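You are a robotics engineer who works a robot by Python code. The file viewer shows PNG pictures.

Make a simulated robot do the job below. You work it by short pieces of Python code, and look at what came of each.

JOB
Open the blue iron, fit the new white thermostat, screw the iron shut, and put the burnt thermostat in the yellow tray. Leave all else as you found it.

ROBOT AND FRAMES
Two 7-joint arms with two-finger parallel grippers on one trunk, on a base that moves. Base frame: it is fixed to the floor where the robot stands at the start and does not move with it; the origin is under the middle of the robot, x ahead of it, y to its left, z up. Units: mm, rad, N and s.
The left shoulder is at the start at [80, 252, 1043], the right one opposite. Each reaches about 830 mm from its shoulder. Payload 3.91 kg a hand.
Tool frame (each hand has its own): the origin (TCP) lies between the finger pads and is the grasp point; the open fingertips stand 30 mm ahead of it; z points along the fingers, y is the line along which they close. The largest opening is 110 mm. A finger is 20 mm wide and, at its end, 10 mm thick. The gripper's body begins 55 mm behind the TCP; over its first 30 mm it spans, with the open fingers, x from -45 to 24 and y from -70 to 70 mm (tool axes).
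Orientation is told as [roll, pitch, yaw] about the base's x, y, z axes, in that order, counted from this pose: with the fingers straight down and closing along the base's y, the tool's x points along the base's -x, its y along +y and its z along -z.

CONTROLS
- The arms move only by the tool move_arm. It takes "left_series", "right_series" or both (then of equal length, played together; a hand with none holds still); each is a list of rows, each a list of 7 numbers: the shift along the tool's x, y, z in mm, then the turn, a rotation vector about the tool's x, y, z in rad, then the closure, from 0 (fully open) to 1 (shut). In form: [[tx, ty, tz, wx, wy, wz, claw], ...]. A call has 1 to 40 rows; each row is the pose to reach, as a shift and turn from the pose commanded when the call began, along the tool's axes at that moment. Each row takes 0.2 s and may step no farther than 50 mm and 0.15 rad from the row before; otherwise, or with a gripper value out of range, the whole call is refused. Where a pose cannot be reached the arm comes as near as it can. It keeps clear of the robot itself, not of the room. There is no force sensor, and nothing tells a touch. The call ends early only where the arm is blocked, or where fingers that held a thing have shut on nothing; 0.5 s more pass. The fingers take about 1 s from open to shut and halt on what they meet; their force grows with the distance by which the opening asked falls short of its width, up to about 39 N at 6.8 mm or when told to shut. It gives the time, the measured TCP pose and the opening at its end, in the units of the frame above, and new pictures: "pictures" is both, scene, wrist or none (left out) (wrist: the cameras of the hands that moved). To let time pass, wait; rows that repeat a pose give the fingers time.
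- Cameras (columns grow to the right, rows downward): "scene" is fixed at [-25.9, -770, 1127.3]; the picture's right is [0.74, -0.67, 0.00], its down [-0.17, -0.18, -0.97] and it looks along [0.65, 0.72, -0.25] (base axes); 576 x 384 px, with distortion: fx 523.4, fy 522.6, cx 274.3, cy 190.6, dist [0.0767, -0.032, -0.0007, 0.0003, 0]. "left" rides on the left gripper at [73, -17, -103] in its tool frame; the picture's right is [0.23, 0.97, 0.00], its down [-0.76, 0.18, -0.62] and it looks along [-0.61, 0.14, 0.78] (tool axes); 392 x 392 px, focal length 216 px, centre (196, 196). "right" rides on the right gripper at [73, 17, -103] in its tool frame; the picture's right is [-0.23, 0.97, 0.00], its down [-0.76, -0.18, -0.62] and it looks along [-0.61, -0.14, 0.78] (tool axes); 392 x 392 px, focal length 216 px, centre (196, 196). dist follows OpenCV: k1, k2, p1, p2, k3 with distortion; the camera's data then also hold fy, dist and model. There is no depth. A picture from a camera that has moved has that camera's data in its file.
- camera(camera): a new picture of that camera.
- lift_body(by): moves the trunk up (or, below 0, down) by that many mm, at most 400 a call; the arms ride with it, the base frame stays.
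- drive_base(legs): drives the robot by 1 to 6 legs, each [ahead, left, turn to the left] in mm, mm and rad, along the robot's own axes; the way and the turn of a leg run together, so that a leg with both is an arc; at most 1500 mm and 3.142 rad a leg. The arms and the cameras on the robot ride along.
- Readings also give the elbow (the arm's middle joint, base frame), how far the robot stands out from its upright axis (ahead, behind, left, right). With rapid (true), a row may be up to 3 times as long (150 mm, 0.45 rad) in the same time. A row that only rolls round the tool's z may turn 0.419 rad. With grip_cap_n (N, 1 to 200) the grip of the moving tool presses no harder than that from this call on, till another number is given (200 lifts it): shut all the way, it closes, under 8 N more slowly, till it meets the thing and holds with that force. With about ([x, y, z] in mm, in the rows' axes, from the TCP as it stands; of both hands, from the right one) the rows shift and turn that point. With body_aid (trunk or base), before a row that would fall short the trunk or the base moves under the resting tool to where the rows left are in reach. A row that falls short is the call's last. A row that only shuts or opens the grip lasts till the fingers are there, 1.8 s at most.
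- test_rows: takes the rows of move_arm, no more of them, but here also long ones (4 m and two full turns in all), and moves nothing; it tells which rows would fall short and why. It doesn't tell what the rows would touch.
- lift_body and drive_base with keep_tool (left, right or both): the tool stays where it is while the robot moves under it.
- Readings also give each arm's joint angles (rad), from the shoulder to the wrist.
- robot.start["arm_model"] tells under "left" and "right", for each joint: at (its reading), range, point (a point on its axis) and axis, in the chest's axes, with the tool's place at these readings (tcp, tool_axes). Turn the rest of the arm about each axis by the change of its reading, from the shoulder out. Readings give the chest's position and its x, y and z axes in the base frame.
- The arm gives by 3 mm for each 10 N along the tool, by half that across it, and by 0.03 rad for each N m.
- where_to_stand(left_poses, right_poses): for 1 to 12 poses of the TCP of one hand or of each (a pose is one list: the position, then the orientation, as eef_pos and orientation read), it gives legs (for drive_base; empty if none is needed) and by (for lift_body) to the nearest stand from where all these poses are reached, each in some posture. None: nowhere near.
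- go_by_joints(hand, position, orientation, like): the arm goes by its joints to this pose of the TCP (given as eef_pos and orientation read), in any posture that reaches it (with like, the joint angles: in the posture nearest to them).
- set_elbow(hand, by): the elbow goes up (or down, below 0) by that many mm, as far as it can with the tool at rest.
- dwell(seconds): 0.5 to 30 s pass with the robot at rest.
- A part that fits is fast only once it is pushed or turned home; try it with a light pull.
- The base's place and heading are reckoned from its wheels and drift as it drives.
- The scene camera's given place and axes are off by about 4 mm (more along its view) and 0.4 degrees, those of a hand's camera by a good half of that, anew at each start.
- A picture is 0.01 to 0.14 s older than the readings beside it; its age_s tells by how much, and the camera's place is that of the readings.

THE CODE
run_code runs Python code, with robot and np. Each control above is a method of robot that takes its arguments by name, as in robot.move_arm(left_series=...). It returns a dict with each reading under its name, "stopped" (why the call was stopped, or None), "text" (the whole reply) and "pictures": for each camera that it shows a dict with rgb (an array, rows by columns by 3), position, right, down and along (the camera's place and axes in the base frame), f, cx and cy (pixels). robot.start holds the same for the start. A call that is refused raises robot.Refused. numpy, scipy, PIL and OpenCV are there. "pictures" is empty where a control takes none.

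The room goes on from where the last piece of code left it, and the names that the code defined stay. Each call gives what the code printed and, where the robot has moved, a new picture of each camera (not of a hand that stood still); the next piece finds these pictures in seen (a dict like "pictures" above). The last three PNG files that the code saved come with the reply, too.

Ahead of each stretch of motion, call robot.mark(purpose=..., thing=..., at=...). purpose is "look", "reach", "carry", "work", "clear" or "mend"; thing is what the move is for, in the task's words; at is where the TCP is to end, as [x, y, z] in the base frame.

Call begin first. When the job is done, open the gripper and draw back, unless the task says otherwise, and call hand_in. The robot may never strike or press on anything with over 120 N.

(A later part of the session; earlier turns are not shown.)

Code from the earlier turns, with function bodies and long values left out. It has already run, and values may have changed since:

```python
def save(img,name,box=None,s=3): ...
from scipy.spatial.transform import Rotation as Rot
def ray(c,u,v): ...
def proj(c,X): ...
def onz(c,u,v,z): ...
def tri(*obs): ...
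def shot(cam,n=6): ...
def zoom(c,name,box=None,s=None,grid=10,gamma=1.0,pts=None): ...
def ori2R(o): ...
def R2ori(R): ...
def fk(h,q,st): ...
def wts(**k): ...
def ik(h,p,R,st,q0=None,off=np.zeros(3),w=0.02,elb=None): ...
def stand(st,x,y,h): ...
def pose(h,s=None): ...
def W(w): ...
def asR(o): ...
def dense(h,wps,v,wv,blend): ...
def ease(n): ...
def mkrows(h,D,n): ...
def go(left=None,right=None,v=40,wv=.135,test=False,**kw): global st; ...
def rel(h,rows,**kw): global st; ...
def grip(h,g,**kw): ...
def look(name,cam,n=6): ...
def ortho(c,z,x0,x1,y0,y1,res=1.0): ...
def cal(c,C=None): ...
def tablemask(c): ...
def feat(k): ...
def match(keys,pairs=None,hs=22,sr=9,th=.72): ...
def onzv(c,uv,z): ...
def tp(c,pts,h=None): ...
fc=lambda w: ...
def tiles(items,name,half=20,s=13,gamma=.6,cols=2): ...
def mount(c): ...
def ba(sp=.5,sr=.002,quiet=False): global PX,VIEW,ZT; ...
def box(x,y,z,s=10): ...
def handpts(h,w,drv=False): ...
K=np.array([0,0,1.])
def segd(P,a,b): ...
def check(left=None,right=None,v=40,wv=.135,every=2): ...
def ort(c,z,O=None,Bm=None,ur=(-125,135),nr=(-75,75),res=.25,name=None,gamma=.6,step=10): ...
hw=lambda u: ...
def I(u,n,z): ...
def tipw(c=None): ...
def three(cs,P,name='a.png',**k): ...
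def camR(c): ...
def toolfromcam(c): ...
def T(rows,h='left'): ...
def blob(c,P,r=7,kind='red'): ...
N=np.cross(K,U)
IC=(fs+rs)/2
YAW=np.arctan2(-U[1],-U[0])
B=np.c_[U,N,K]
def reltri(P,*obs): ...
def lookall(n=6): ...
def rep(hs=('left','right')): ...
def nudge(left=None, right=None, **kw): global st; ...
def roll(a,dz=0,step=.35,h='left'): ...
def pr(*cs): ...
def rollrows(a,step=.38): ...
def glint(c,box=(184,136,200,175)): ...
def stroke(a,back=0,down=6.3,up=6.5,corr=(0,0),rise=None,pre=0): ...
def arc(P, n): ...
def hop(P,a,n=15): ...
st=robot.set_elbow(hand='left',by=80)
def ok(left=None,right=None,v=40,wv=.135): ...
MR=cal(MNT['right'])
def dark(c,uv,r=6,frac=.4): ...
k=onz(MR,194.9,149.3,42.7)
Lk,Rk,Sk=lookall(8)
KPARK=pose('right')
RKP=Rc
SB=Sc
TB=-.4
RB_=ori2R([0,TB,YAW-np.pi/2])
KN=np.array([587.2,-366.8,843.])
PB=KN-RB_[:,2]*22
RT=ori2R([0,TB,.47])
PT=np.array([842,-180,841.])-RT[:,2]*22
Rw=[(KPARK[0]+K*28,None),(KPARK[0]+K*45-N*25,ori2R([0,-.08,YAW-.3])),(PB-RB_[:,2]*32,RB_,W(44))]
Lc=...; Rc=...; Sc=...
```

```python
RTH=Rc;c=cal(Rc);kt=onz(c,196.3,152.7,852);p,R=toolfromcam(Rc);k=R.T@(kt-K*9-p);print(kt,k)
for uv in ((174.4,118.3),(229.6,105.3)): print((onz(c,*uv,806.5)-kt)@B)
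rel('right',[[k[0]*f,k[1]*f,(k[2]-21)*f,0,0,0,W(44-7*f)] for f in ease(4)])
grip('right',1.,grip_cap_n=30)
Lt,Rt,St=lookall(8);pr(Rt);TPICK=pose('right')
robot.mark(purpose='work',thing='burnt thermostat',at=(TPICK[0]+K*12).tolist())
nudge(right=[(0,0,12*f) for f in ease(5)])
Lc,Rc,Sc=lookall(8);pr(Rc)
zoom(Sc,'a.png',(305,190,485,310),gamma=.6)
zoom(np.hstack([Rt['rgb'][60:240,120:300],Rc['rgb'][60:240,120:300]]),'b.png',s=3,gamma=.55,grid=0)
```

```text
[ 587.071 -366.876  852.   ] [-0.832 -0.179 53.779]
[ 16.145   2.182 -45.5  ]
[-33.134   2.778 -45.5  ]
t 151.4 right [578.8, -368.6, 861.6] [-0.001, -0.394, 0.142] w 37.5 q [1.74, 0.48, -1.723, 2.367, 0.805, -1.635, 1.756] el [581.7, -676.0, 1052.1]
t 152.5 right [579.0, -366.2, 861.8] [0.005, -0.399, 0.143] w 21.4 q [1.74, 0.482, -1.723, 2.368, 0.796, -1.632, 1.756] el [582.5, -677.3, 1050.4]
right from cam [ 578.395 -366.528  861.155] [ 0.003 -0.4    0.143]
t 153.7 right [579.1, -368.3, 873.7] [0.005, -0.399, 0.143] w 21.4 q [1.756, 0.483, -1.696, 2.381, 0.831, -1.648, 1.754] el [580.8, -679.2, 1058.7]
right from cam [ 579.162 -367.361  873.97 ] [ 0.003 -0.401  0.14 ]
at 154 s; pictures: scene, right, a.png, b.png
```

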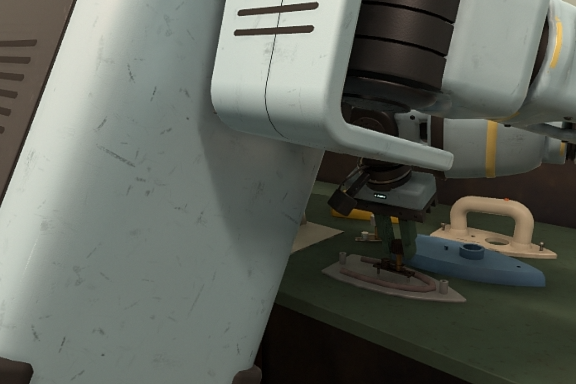

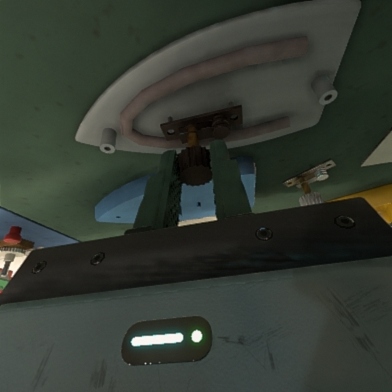

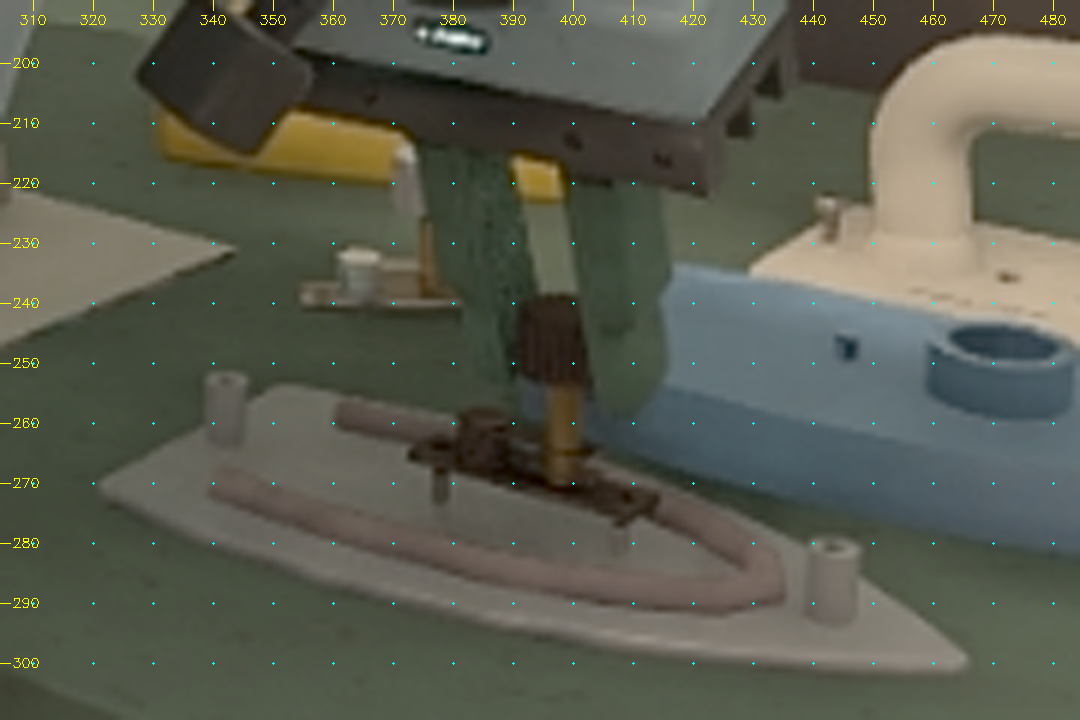

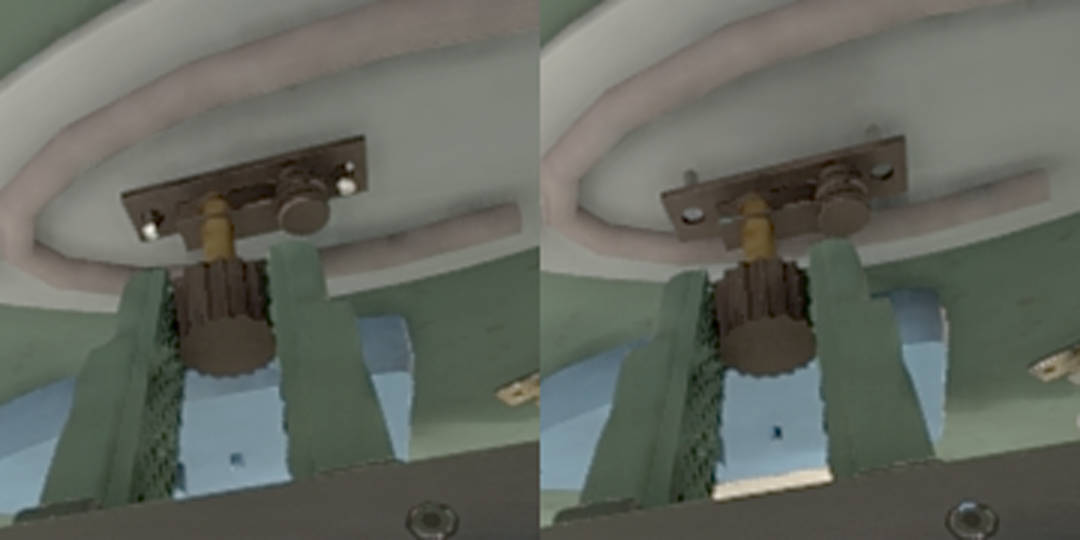

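```python
RT12=Rc;ST12=Sc
p=pose('right')[0];PT=np.array([845,-176,841.])-RT[:,2]*21;PT[2]=859.5
Rw=[(p+K*42,None),(p+K*55+[25,18,0],None),(PT+K*66-[25,18,0],RT),(PT+K*50,RT),(PT+K*4,RT)]
check(None,Rw,every=3)
if ok(None,Rw):
    robot.mark(purpose='carry',thing='burnt thermostat to the yellow tray',at=PT.tolist())
    go(None,Rw,v=35)
    Lc,Rc,Sc=lookall(8);pr(Rc)
    zoom(Rc,'a.png',(60,0,392,250),gamma=.6)
    zoom(Sc,'b.png',(305,150,485,270),gamma=.7)
```

```text
0 LR 134 L-Rarm 130 iron 137 0 card 35 125 [161, 185] minz 852 r[ 1.8  0.5 -1.7  2.4  0.9 -1.7  1.8] 0.0
3 LR 82 L-Rarm 75 iron 137 34 card 35 90 [161, 145] minz 897 r[ 1.9  0.4 -1.6  2.2  1.  -1.6  1.6] 0.0
6 LR 83 L-Rarm 52 iron 137 57 card 35 49 [161, 65] minz 895 r[ 1.9  0.2 -1.5  1.8  1.1 -1.4  1.2] 0.0
9 LR 119 L-Rarm 103 iron 137 129 card 35 60 [161, 49] minz 892 r[ 1.9 -0.  -1.5  1.2  1.1 -1.3  0.8] 0.0
12 LR 145 L-Rarm 127 iron 137 123 card 35 75 [161, 54] minz 832 r[ 1.8 -0.2 -1.6  0.9  1.1 -1.2  0.7] 0.0
t 156.9 right [838.5, -180.8, 864.4] [-0.006, -0.4, 0.468] w 21.4 q [1.799, -0.154, -1.548, 0.918, 1.108, -1.162, 0.675] el [604.2, -469.9, 1071.6]
right from cam [ 839.738 -181.137  863.925] [-0.005 -0.402  0.467]
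at 157 s; pictures: scene, right, a.png, b.png
```

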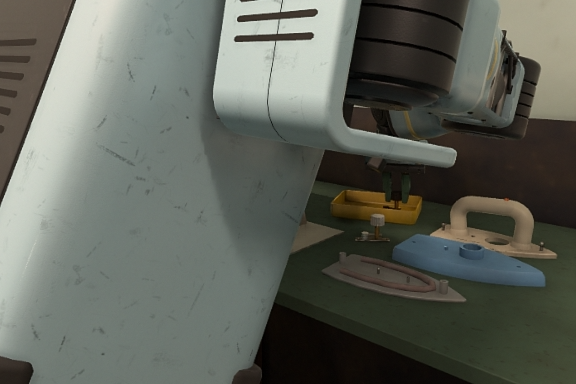

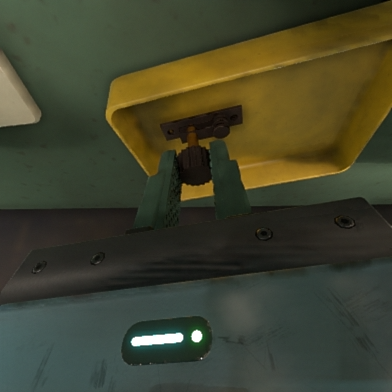

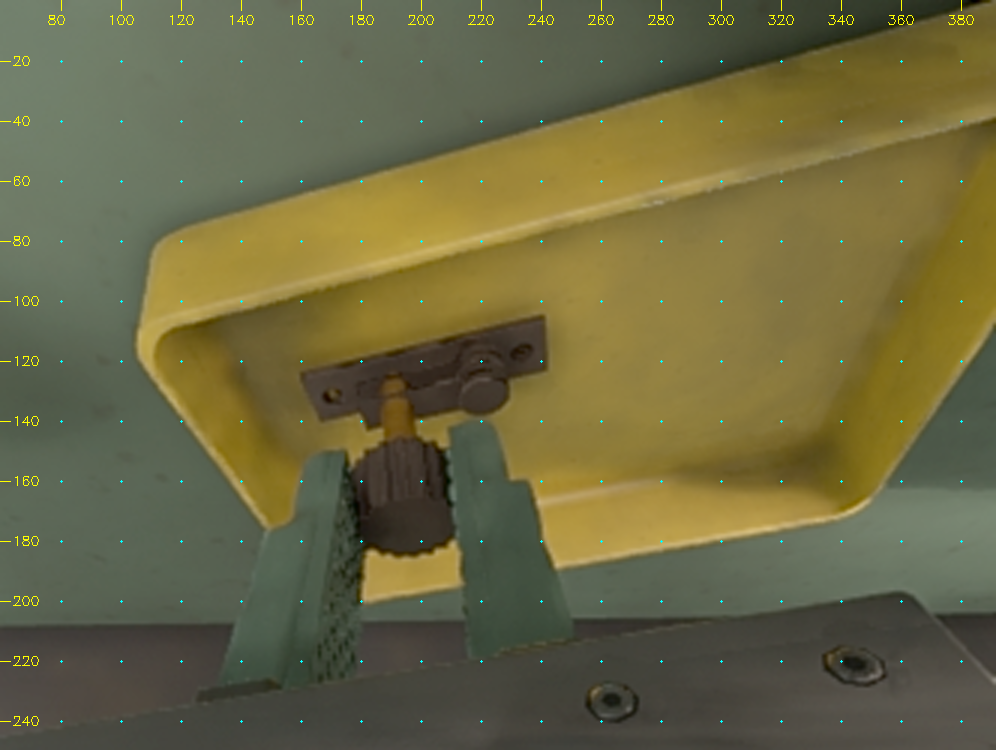

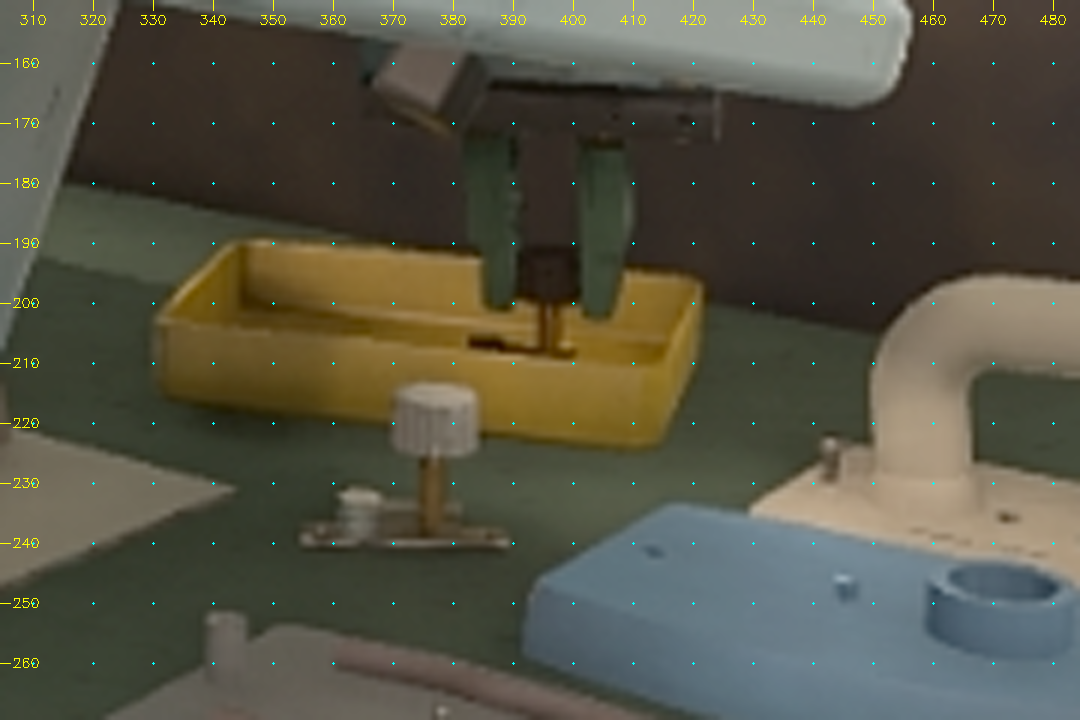

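```python
nk,e=tri((VIEW['L2'],218.3,85.8),(cal(Sc),377.3,215.3));h1=onz(VIEW['R6'],239.3,85.3,801.5);h2=onz(VIEW['R6'],271.8,84.8,801.5);print(nk,e,h1,h2,onz(VIEW['L2'],208,85,801.5),onz(VIEW['L2'],233.5,69,801.5))
YN=np.arctan2(*(h1-h2)[1::-1])+np.pi/2;print(YN)
nudge(right=[(0,0,-3),(0,0,-5.5)])
robot.mark(purpose='clear',thing='burnt thermostat',at=(PT+K*35).tolist())
grip('right',W(44))
TN=-.3;RN=ori2R([0,TN,YN]);PN=np.array([nk[0],nk[1],838])-RN[:,2]*21
p,R=pose('right')
Rw=[(p-R[:,2]*32,None),(p-R[:,2]*42+[-25,-10,0],None),(PN-RN[:,2]*36,RN)]
check(None,Rw,every=2)
if ok(None,Rw):
    robot.mark(purpose='reach',thing='new white thermostat',at=PN.tolist())
    go(None,Rw,v=32)
    Lc,Rc,Sc=lookall(8);pr(Rc)
    zoom(Rc,'a.png',(150,80,250,180),gamma=.7)
    zoom(Sc,'b.png',(305,150,485,270),gamma=.7)
```

```text
[ 707.831 -234.95   846.186] [0.238 0.238] [ 718.782 -245.568  801.5  ] [ 685.029 -210.469  801.5  ] [ 718.581 -246.191  801.5  ] [ 685.673 -211.316  801.5  ]
0.7658515283884553
t 157.6 right [838.5, -180.0, 861.2] [-0.003, -0.401, 0.467] w 21.4 q [1.792, -0.155, -1.548, 0.913, 1.105, -1.154, 0.674] el [600.6, -470.3, 1071.1]
t 158.4 right [838.9, -179.7, 859.8] [-0.003, -0.401, 0.467] w 43.6 q [1.789, -0.157, -1.55, 0.909, 1.103, -1.15, 0.672] el [603.2, -468.7, 1069.3]
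0 LR 143 L-Rarm 126 iron 137 123 card 36 72 [161, 52] minz 836 r[ 1.8 -0.1 -1.5  1.   1.1 -1.2  0.7] 0.0
2 LR 113 L-Rarm 102 iron 137 98 card 36 53 [161, 31] minz 866 r[ 1.8  0.  -1.5  1.3  1.1 -1.3  0.8] 0.0
4 LR 105 L-Rarm 79 iron 137 39 card 36 44 [161, 44] minz 863 r[ 1.8  0.2 -1.6  1.6  1.1 -1.3  0.8] 0.0
6 LR 93 L-Rarm 70 iron 137 34 card 36 33 [161, 59] minz 861 r[ 1.8  0.2 -1.6  1.7  1.2 -1.3  0.8] 0.0
t 160.4 right [693.5, -246.9, 890.4] [0.001, -0.297, 0.761] w 43.6 q [1.843, 0.213, -1.585, 1.74, 1.176, -1.337, 0.794] el [613.0, -589.1, 1081.0]
right from cam [ 695.206 -247.227  890.569] [-0.001 -0.299  0.762]
at 160 s; pictures: scene, right, a.png, b.png
```

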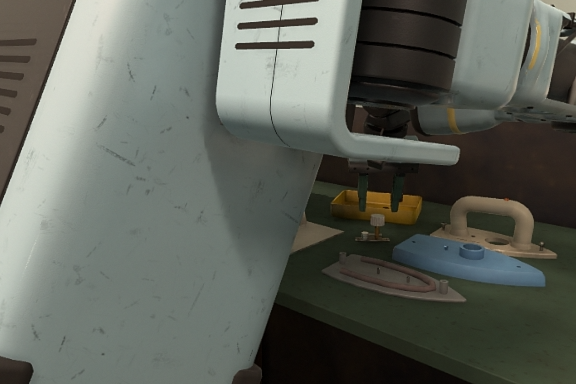

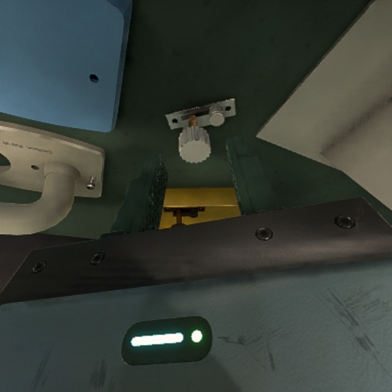

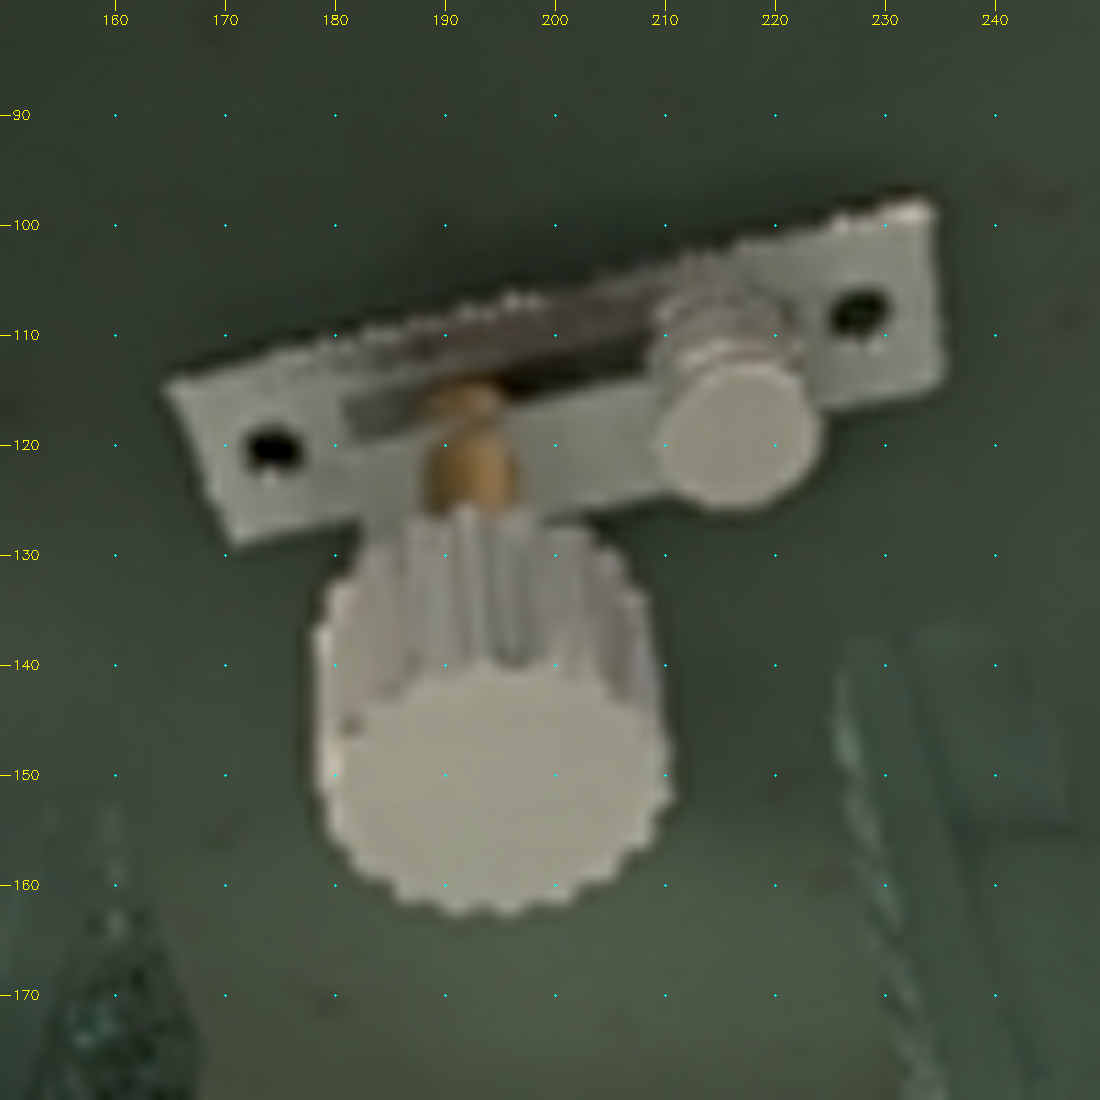

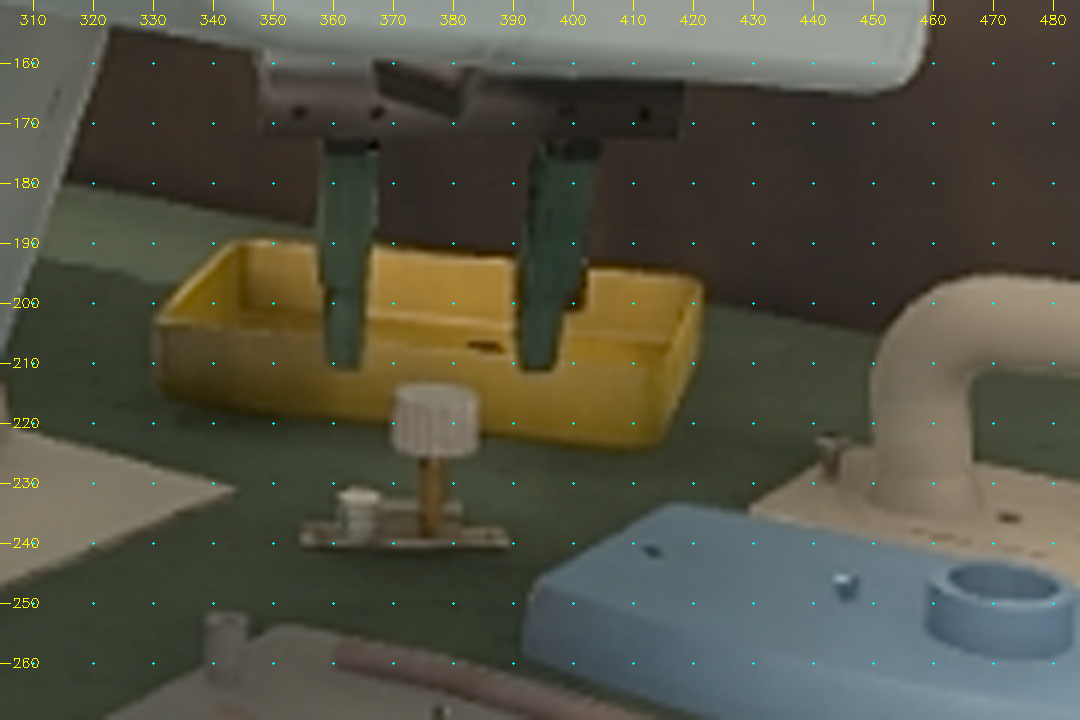

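```python
c=cal(Rc);h1=onz(c,174.5,120.5,801.2);h2=onz(c,227.7,108,801.2);print(h1,h2,np.linalg.norm(h1-h2),np.arctan2(*(h1-h2)[1::-1])+np.pi/2)
nrm=np.cross(h1-h2,K);o,d=ray(c,194.7,151);kt=o+d*((h1-o)@nrm)/(d@nrm);print(kt,np.linalg.norm((kt-h1)[:2]))
p,R=toolfromcam(Rc);k=R.T@(kt-K*8.5-p);print(k)
rel('right',[[k[0]*f,k[1]*f,(k[2]-21)*f,0,0,0,W(44-8*f)] for f in ease(4)])
Lp_,Rp_,Sp_=lookall(8)
grip('right',1.,grip_cap_n=35)
Ln,Rn_,Sn=lookall(8);pr(Rn_);NPICK=pose('right')
tiles([(Rp_,(172,136)),(Rp_,(232,122)),(Rn_,(172,136)),(Rn_,(232,122))],'a.png',gamma=.8)
```

```text
[ 720.693 -247.125  801.2  ] [ 687.25  -211.987  801.2  ] 48.509644664128544 0.7606974191953282
[ 709.613 -235.484  845.189] 16.071827163249964
[-1.835 -1.407 56.949]
t 161.5 right [704.2, -239.0, 857.6] [0.0, -0.295, 0.767] w 36.7 q [1.806, 0.183, -1.628, 1.656, 1.145, -1.274, 0.757] el [609.6, -577.4, 1068.8]
t 162.5 right [703.4, -240.3, 857.2] [0.0, -0.295, 0.767] w 21.5 q [1.806, 0.183, -1.627, 1.656, 1.145, -1.274, 0.757] el [610.2, -578.9, 1068.9]
right from cam [ 704.555 -238.726  858.112] [ 0.003 -0.298  0.766]
at 163 s; pictures: scene, right, a.png
```

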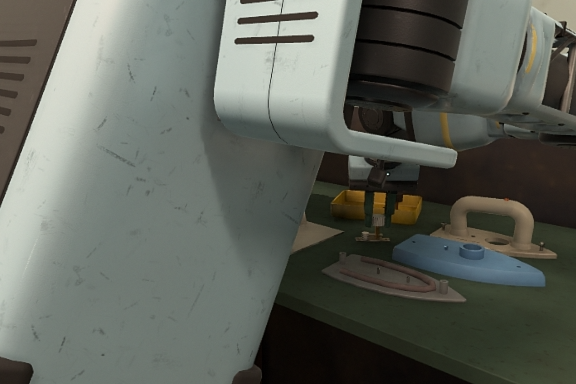

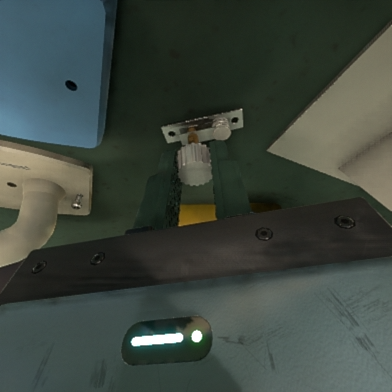

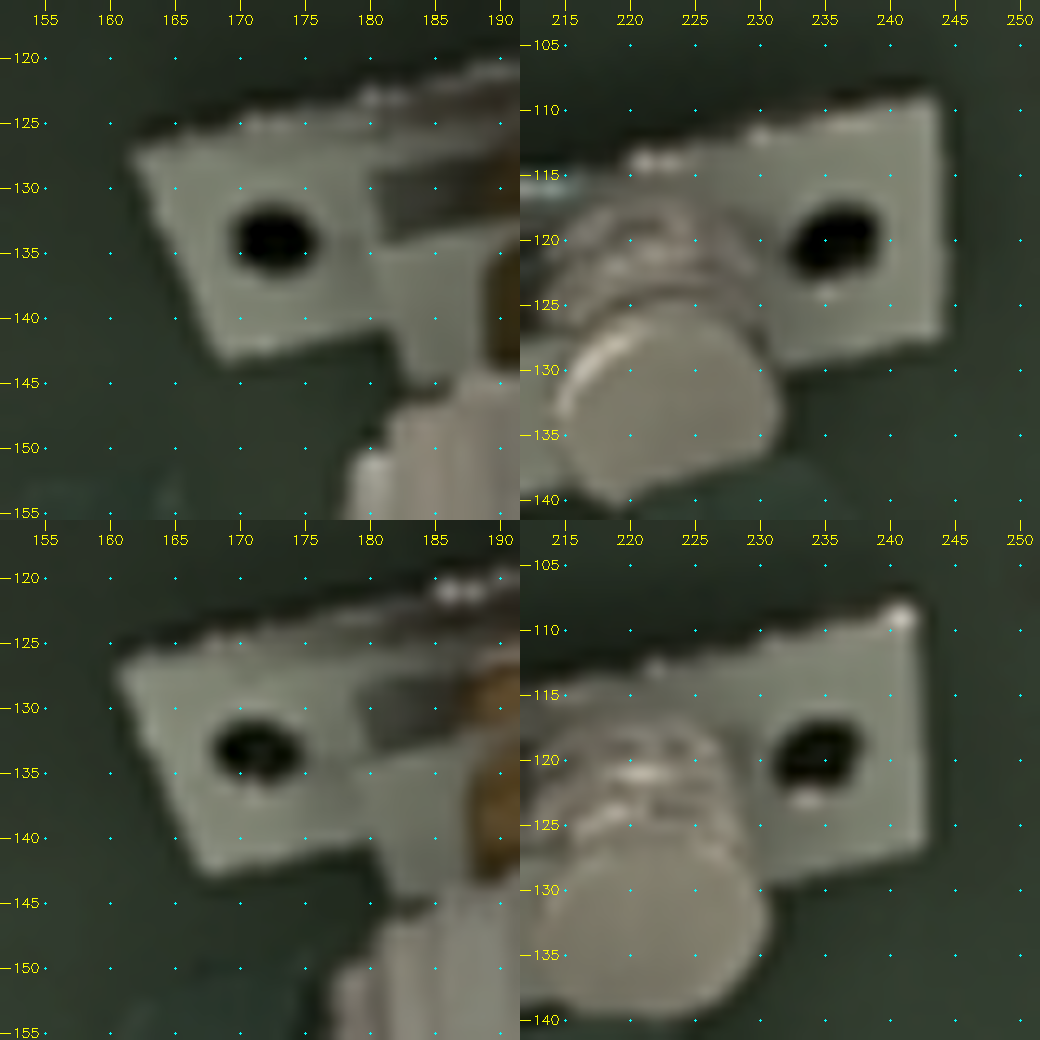

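```python
c=cal(Rn_);p,R=toolfromcam(Rn_)
HT=np.array([R.T@(onz(c,*uv,801.2)-p) for uv in ((171.3,133.6),(234.4,119.9))]);UPT=R.T@K;print(HT,np.linalg.norm(HT[0]-HT[1]))
c=cal(RT12);p2,R2_=toolfromcam(Rt)
pins=np.array([onz(cal(Rt),*uv,806.3) for uv in ((170.5,131.2),(233.7,116.5))]);print(pins,np.linalg.norm(pins[0]-pins[1]),(pins-IC)@B)
pinsb=np.array([onz(cal(RTH),*uv,806.3) for uv in ((174.3,118.0),(229.4,104.3))]);print((pinsb-IC)@B)
hv=R@(HT[0]-HT[1]);dy=(YAW-np.pi)-np.arctan2(hv[1],hv[0]);RP=Rot.from_euler('z',dy).as_matrix()@R
PM=(pins.mean(0)+pinsb.mean(0))/2;PP=PM-RP@HT.mean(0);print(PP,R2ori(RP))
p=pose('right')[0]
Rw=[(p+K*32,None),(p+K*42+[-14,-14,0],None),(PP+K*36+[8,8,0],RP),(PP+K*23,RP)]
if ok(None,Rw):
    robot.mark(purpose='carry',thing='new white thermostat',at=PP.tolist())
    go(None,Rw,v=32)
    Lc,Rc,Sc=lookall(12);pr(Rc)
    zoom(Rc,'a.png',(150,80,250,160),gamma=.6)
    zoom(Sc,'b.png',(360,235,430,295),gamma=.6)
```

```text
[[ 10.565 -16.606  56.242]
 [  9.957  32.384  56.573]] 48.99422716231626
[[ 589.17  -381.094  806.3  ]
 [ 582.191 -333.542  806.3  ]] 48.06128952380815 [[ 29.414   0.279 -29.175]
 [-18.647   0.269 -29.175]]
[[ 31.216   2.271 -29.175]
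 [-18.027   2.137 -29.175]]
[ 581.331 -366.796  863.212] [ 0.003 -0.298  0.158]
t 164.6 right [582.8, -365.8, 887.1] [-0.002, -0.303, 0.155] w 21.5 q [1.784, 0.482, -1.63, 2.334, 0.998, -1.634, 1.684] el [586.1, -677.4, 1068.3]
right from cam [ 583.169 -365.265  886.614] [-0.003 -0.303  0.158]
at 165 s; pictures: scene, right, a.png, b.png
```

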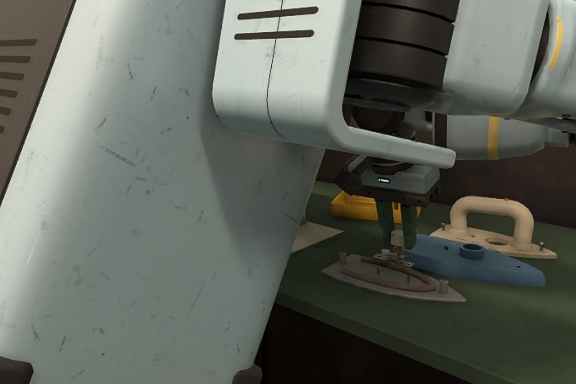

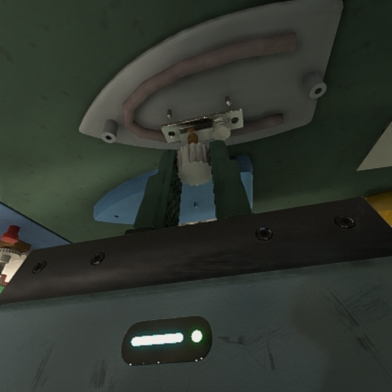

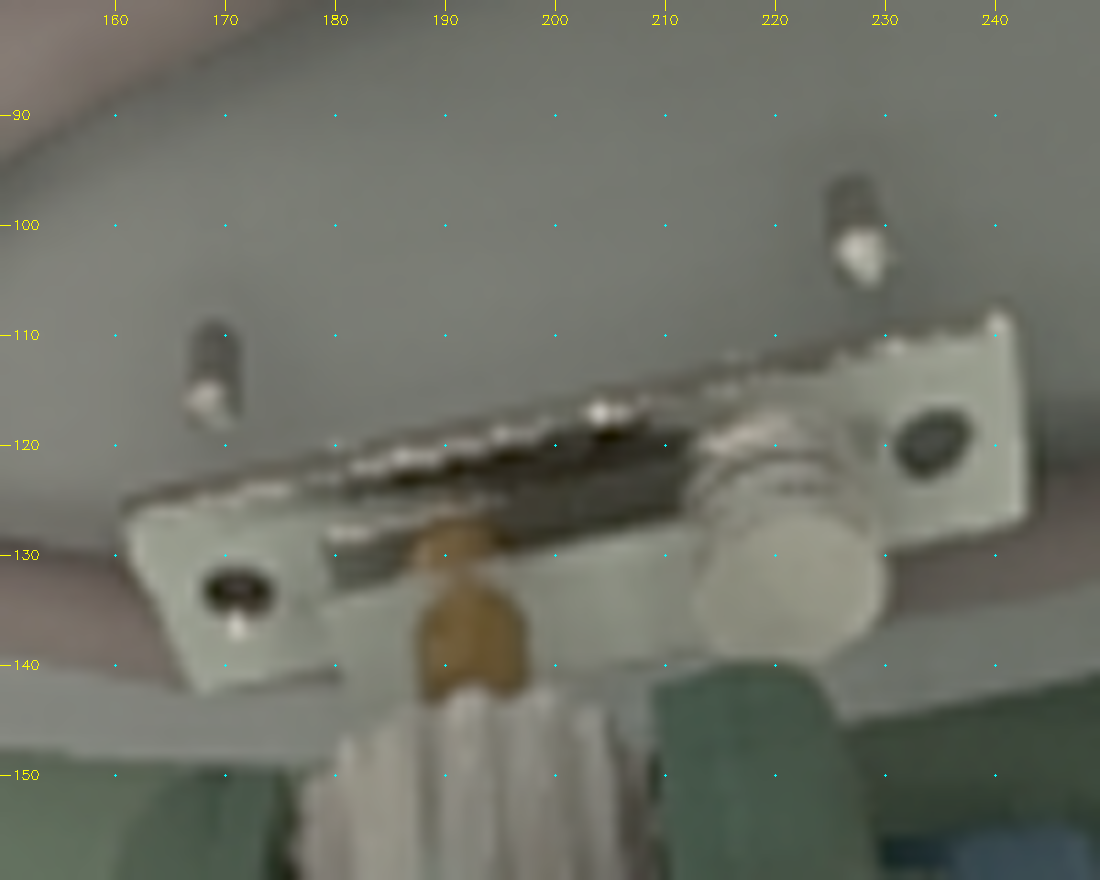

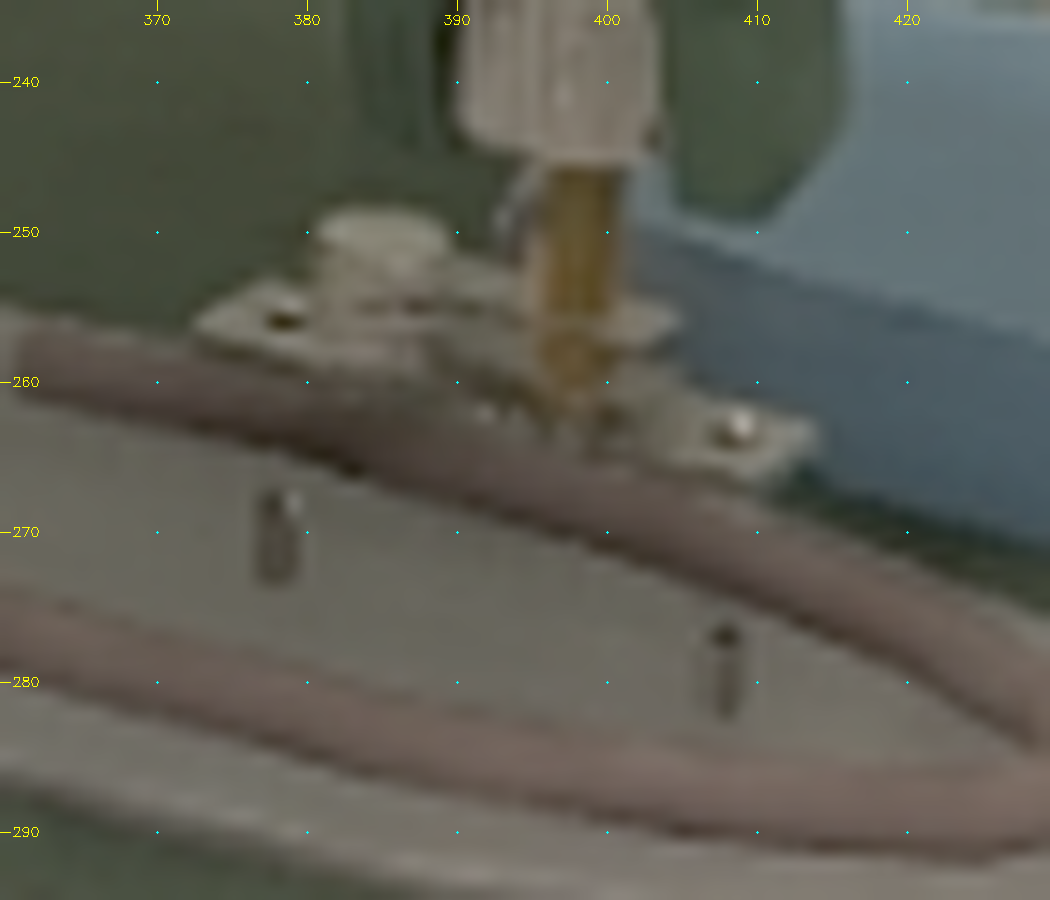

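```python
c=cal(Rc);s_=cal(Sc)
def t2(a,b): X,e=tri((c,*a),(s_,*b));return np.r_[((X-IC)@B)[:2],X[2],e[0]]
hf_,hr_=t2((171.2,133.7),(408.6,263.4)),t2((234.3,120.1),(378.6,255.6))
bf,br=t2((168.9,110.3),(407.6,282.1)),t2((227,97.4),(377.9,273.4))
tf,tr_=t2((169.5,118.3),(407.9,275.6)),t2((228.6,105.5),(378.2,266.8))
print(hf_,hr_,bf,br,tf,tr_,sep='\n')
p,R=toolfromcam(Rc);print((HT@R.T+p-IC)@B+[0,0,IC[2]])
for z in (804,805,806): a=onz(c,168.9,110.3,z);b=onz(c,227,97.4,z);print(z,((a-IC)@B)[:2],((b-IC)@B)[:2],np.linalg.norm(a-b))
for z in (829,830,831,832): a=onz(c,171.2,133.7,z);b=onz(c,234.3,120.1,z);print(z,((a-IC)@B)[:2],((b-IC)@B)[:2],np.linalg.norm(a-b))
```

```text
[ 29.112   1.625 832.463   0.105]
[-18.981   1.857 832.116   0.077]
[ 30.397  -0.276 804.584   0.206]
[-17.909   0.514 804.195   0.139]
[ 30.013   0.39  814.413   0.25 ]
[-17.696   0.457 815.008   0.292]
[[ 29.581   3.525 829.831]
 [-19.412   3.657 829.552]]
804 [30.681  0.277] [-17.821   0.744] 48.50494165956838
805 [30.467 -0.365] [-17.735   0.099] 48.204214913724634
806 [30.253 -1.007] [-17.648  -0.547] 47.903488167881044
829 [29.89   4.254] [-19.391   4.252] 49.28097579628224
830 [29.642  3.465] [-19.277   3.463] 48.91939311012291
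831 [29.395  2.676] [-19.163   2.673] 48.557810423963524
832 [29.147  1.886] [-19.049   1.884] 48.196227737804136
at 165 s; pictures: none, as the robot has not moved
```

```python
RA=Rc;SA=Sc
nudge(right=[(.8,-1.1,-4),(1.2,-1.7,-10),(1.2,-1.7,-13)])
Lc,Rc,Sc=lookall(12);pr(Rc)
zoom(Rc,'a.png',(150,85,250,160),gamma=.6)
zoom(Sc,'b.png',(360,240,430,295),gamma=.6)
```

```text
t 165.6 right [581.2, -366.7, 875.4] [-0.002, -0.303, 0.157] w 21.5 q [1.758, 0.489, -1.656, 2.328, 0.955, -1.62, 1.682] el [581.5, -677.7, 1060.1]
right from cam [ 581.14  -366.606  873.238] [-0.001 -0.306  0.159]
at 166 s; pictures: scene, right, a.png, b.png
```

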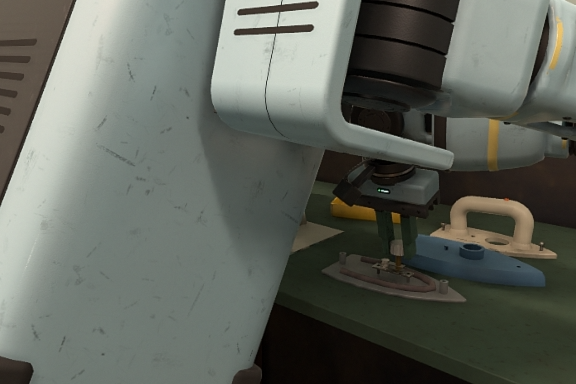

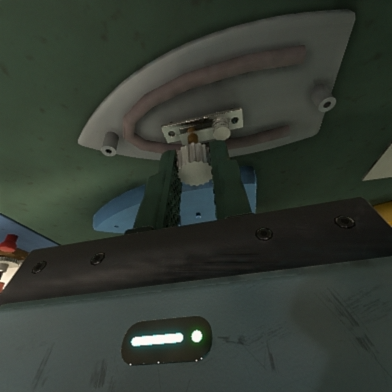

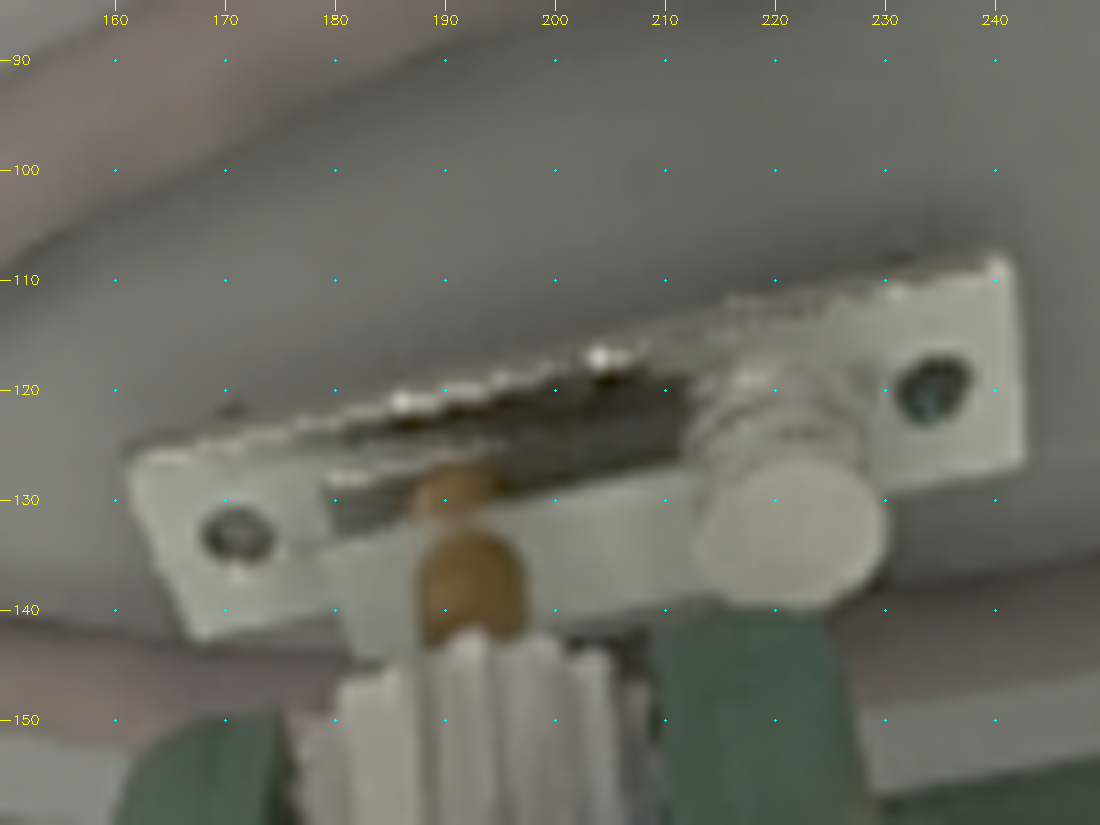

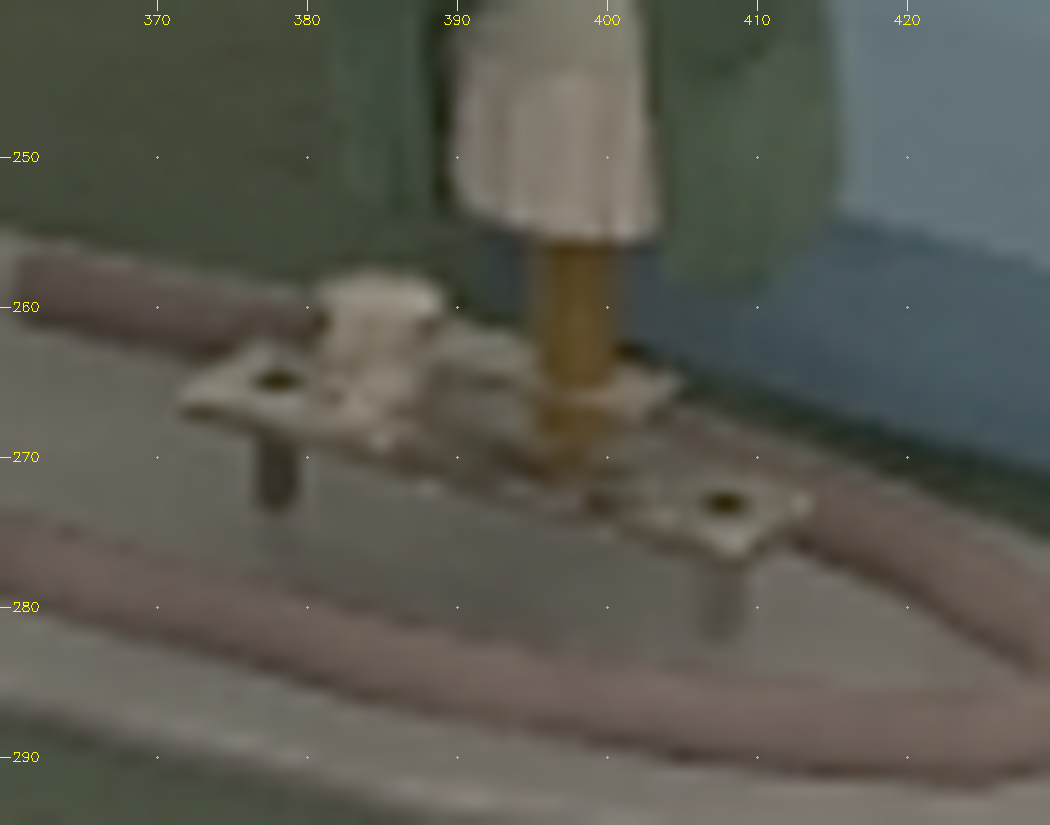

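```python
robot.mark(purpose='work',thing='new white thermostat',at=[581.2,-366.7,861])
nudge(right=[(0,0,-z) for z in (2.5,5,8,11,13,14.8)])
Lc,Rc,Sc=lookall(12);pr(Rc)
zoom(Rc,'a.png',(150,85,250,160),gamma=.6)
zoom(np.hstack([St['rgb'][240:300,360:430],Sc['rgb'][240:300,360:430]]),'b.png',s=8,gamma=.6,grid=5)
```

```text
t 167.0 right [581.2, -366.7, 861.0] [0.0, -0.305, 0.157] w 21.5 q [1.735, 0.49, -1.674, 2.316, 0.92, -1.604, 1.676] el [581.3, -680.8, 1052.4]
right from cam [ 580.4   -366.282  862.385] [ 0.    -0.305  0.157]
at 167 s; pictures: scene, right, a.png, b.png
```

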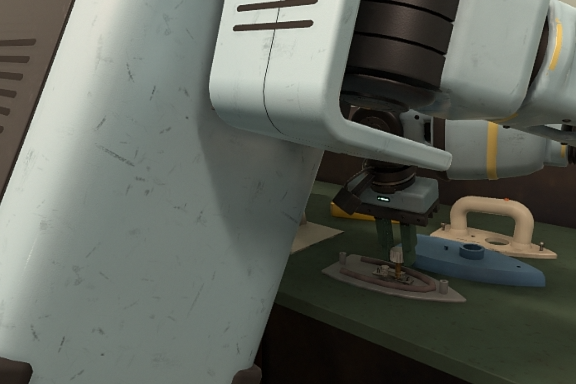

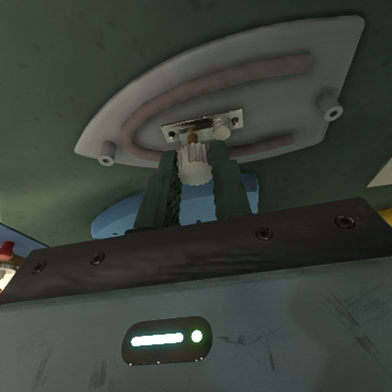

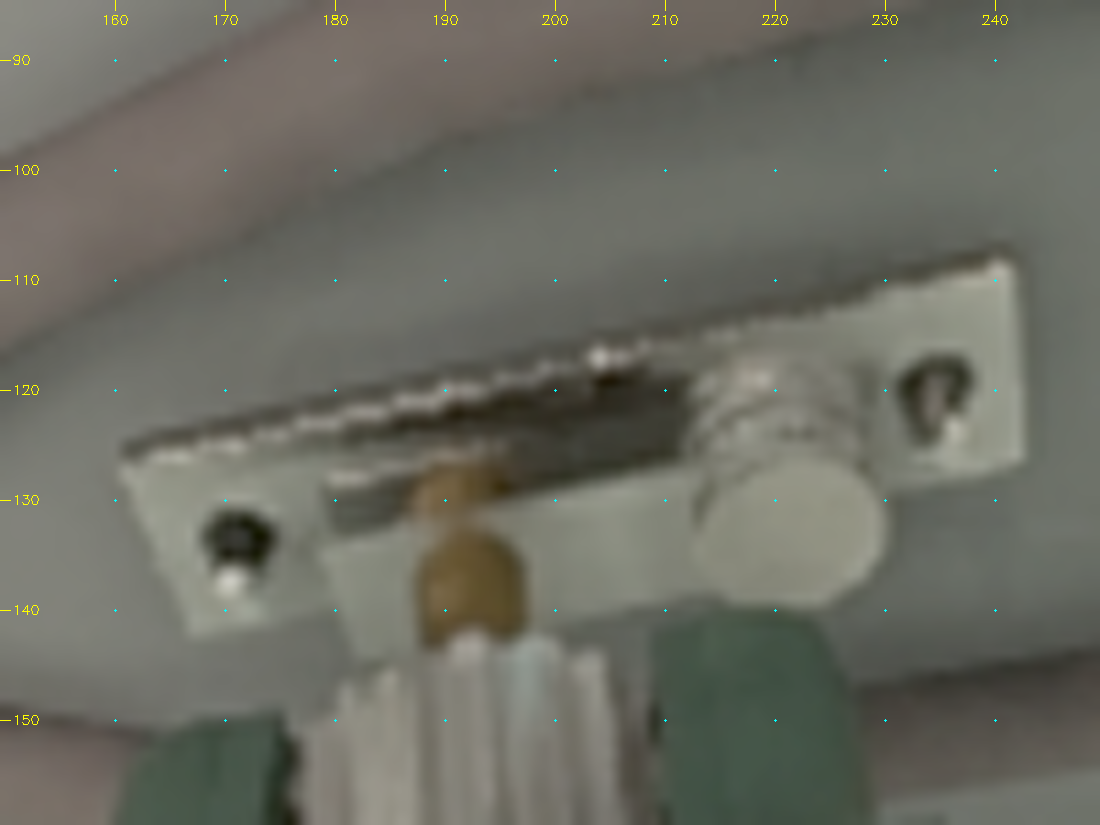

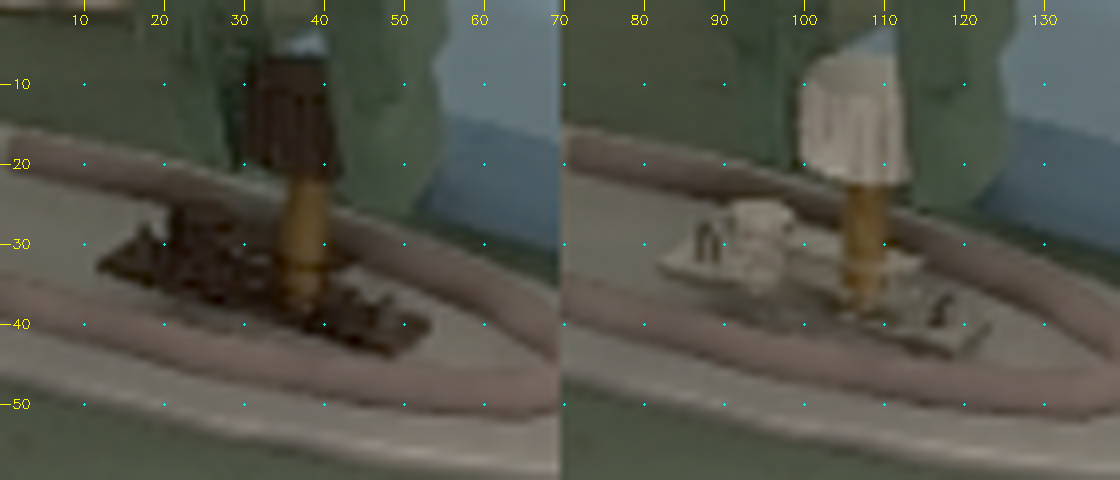

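```python
robot.mark(purpose='clear',thing='new white thermostat',at=[572,-368,893])
nudge(right=[(0,0,1.5,0,W(30)),(0,0,1.8,0,W(42))])
RK=ori2R([0,0,1.7205]);PK=np.array([717.4,-408.5,854.8])
p,R=pose('right')
Rw=[(p-R[:,2]*32,None,W(50)),(p+K*40+N*10,ori2R([0,-.24,.5]),W(52)),(PK+K*38,ori2R([0,0,1.62])),(PK+K*22,RK),(PK,RK)]
if ok(None,Rw):
    robot.mark(purpose='reach',thing='blue cover of the iron',at=PK.tolist())
    go(None,Rw,v=30)
    Lc,Rc,Sc=lookall(10);pr(Rc);SN=Sc;LN=Lc
    zoom(np.hstack([RKP['rgb'][:240,100:300],Rc['rgb'][:240,100:300]]),'a.png',s=3,gamma=.7,grid=20)
    zoom(np.vstack([SB['rgb'][235:310,315:475],Sc['rgb'][235:310,315:475]]),'b.png',gamma=.7,grid=10)
```

```text
t 167.7 right [580.2, -368.7, 858.8] [0.0, -0.305, 0.157] w 42.2 q [1.73, 0.492, -1.679, 2.318, 0.909, -1.602, 1.677] el [581.0, -680.2, 1052.6]
t 171.4 right [718.1, -407.2, 856.0] [0.006, -0.004, 1.717] w 50.9 q [1.902, 0.497, -1.703, 1.707, 1.442, -1.396, -0.492] el [585.2, -681.7, 1102.6]
right from cam [ 717.695 -406.664  855.249] [ 0.005 -0.006  1.717]
at 171 s; pictures: scene, right, a.png, b.png
```

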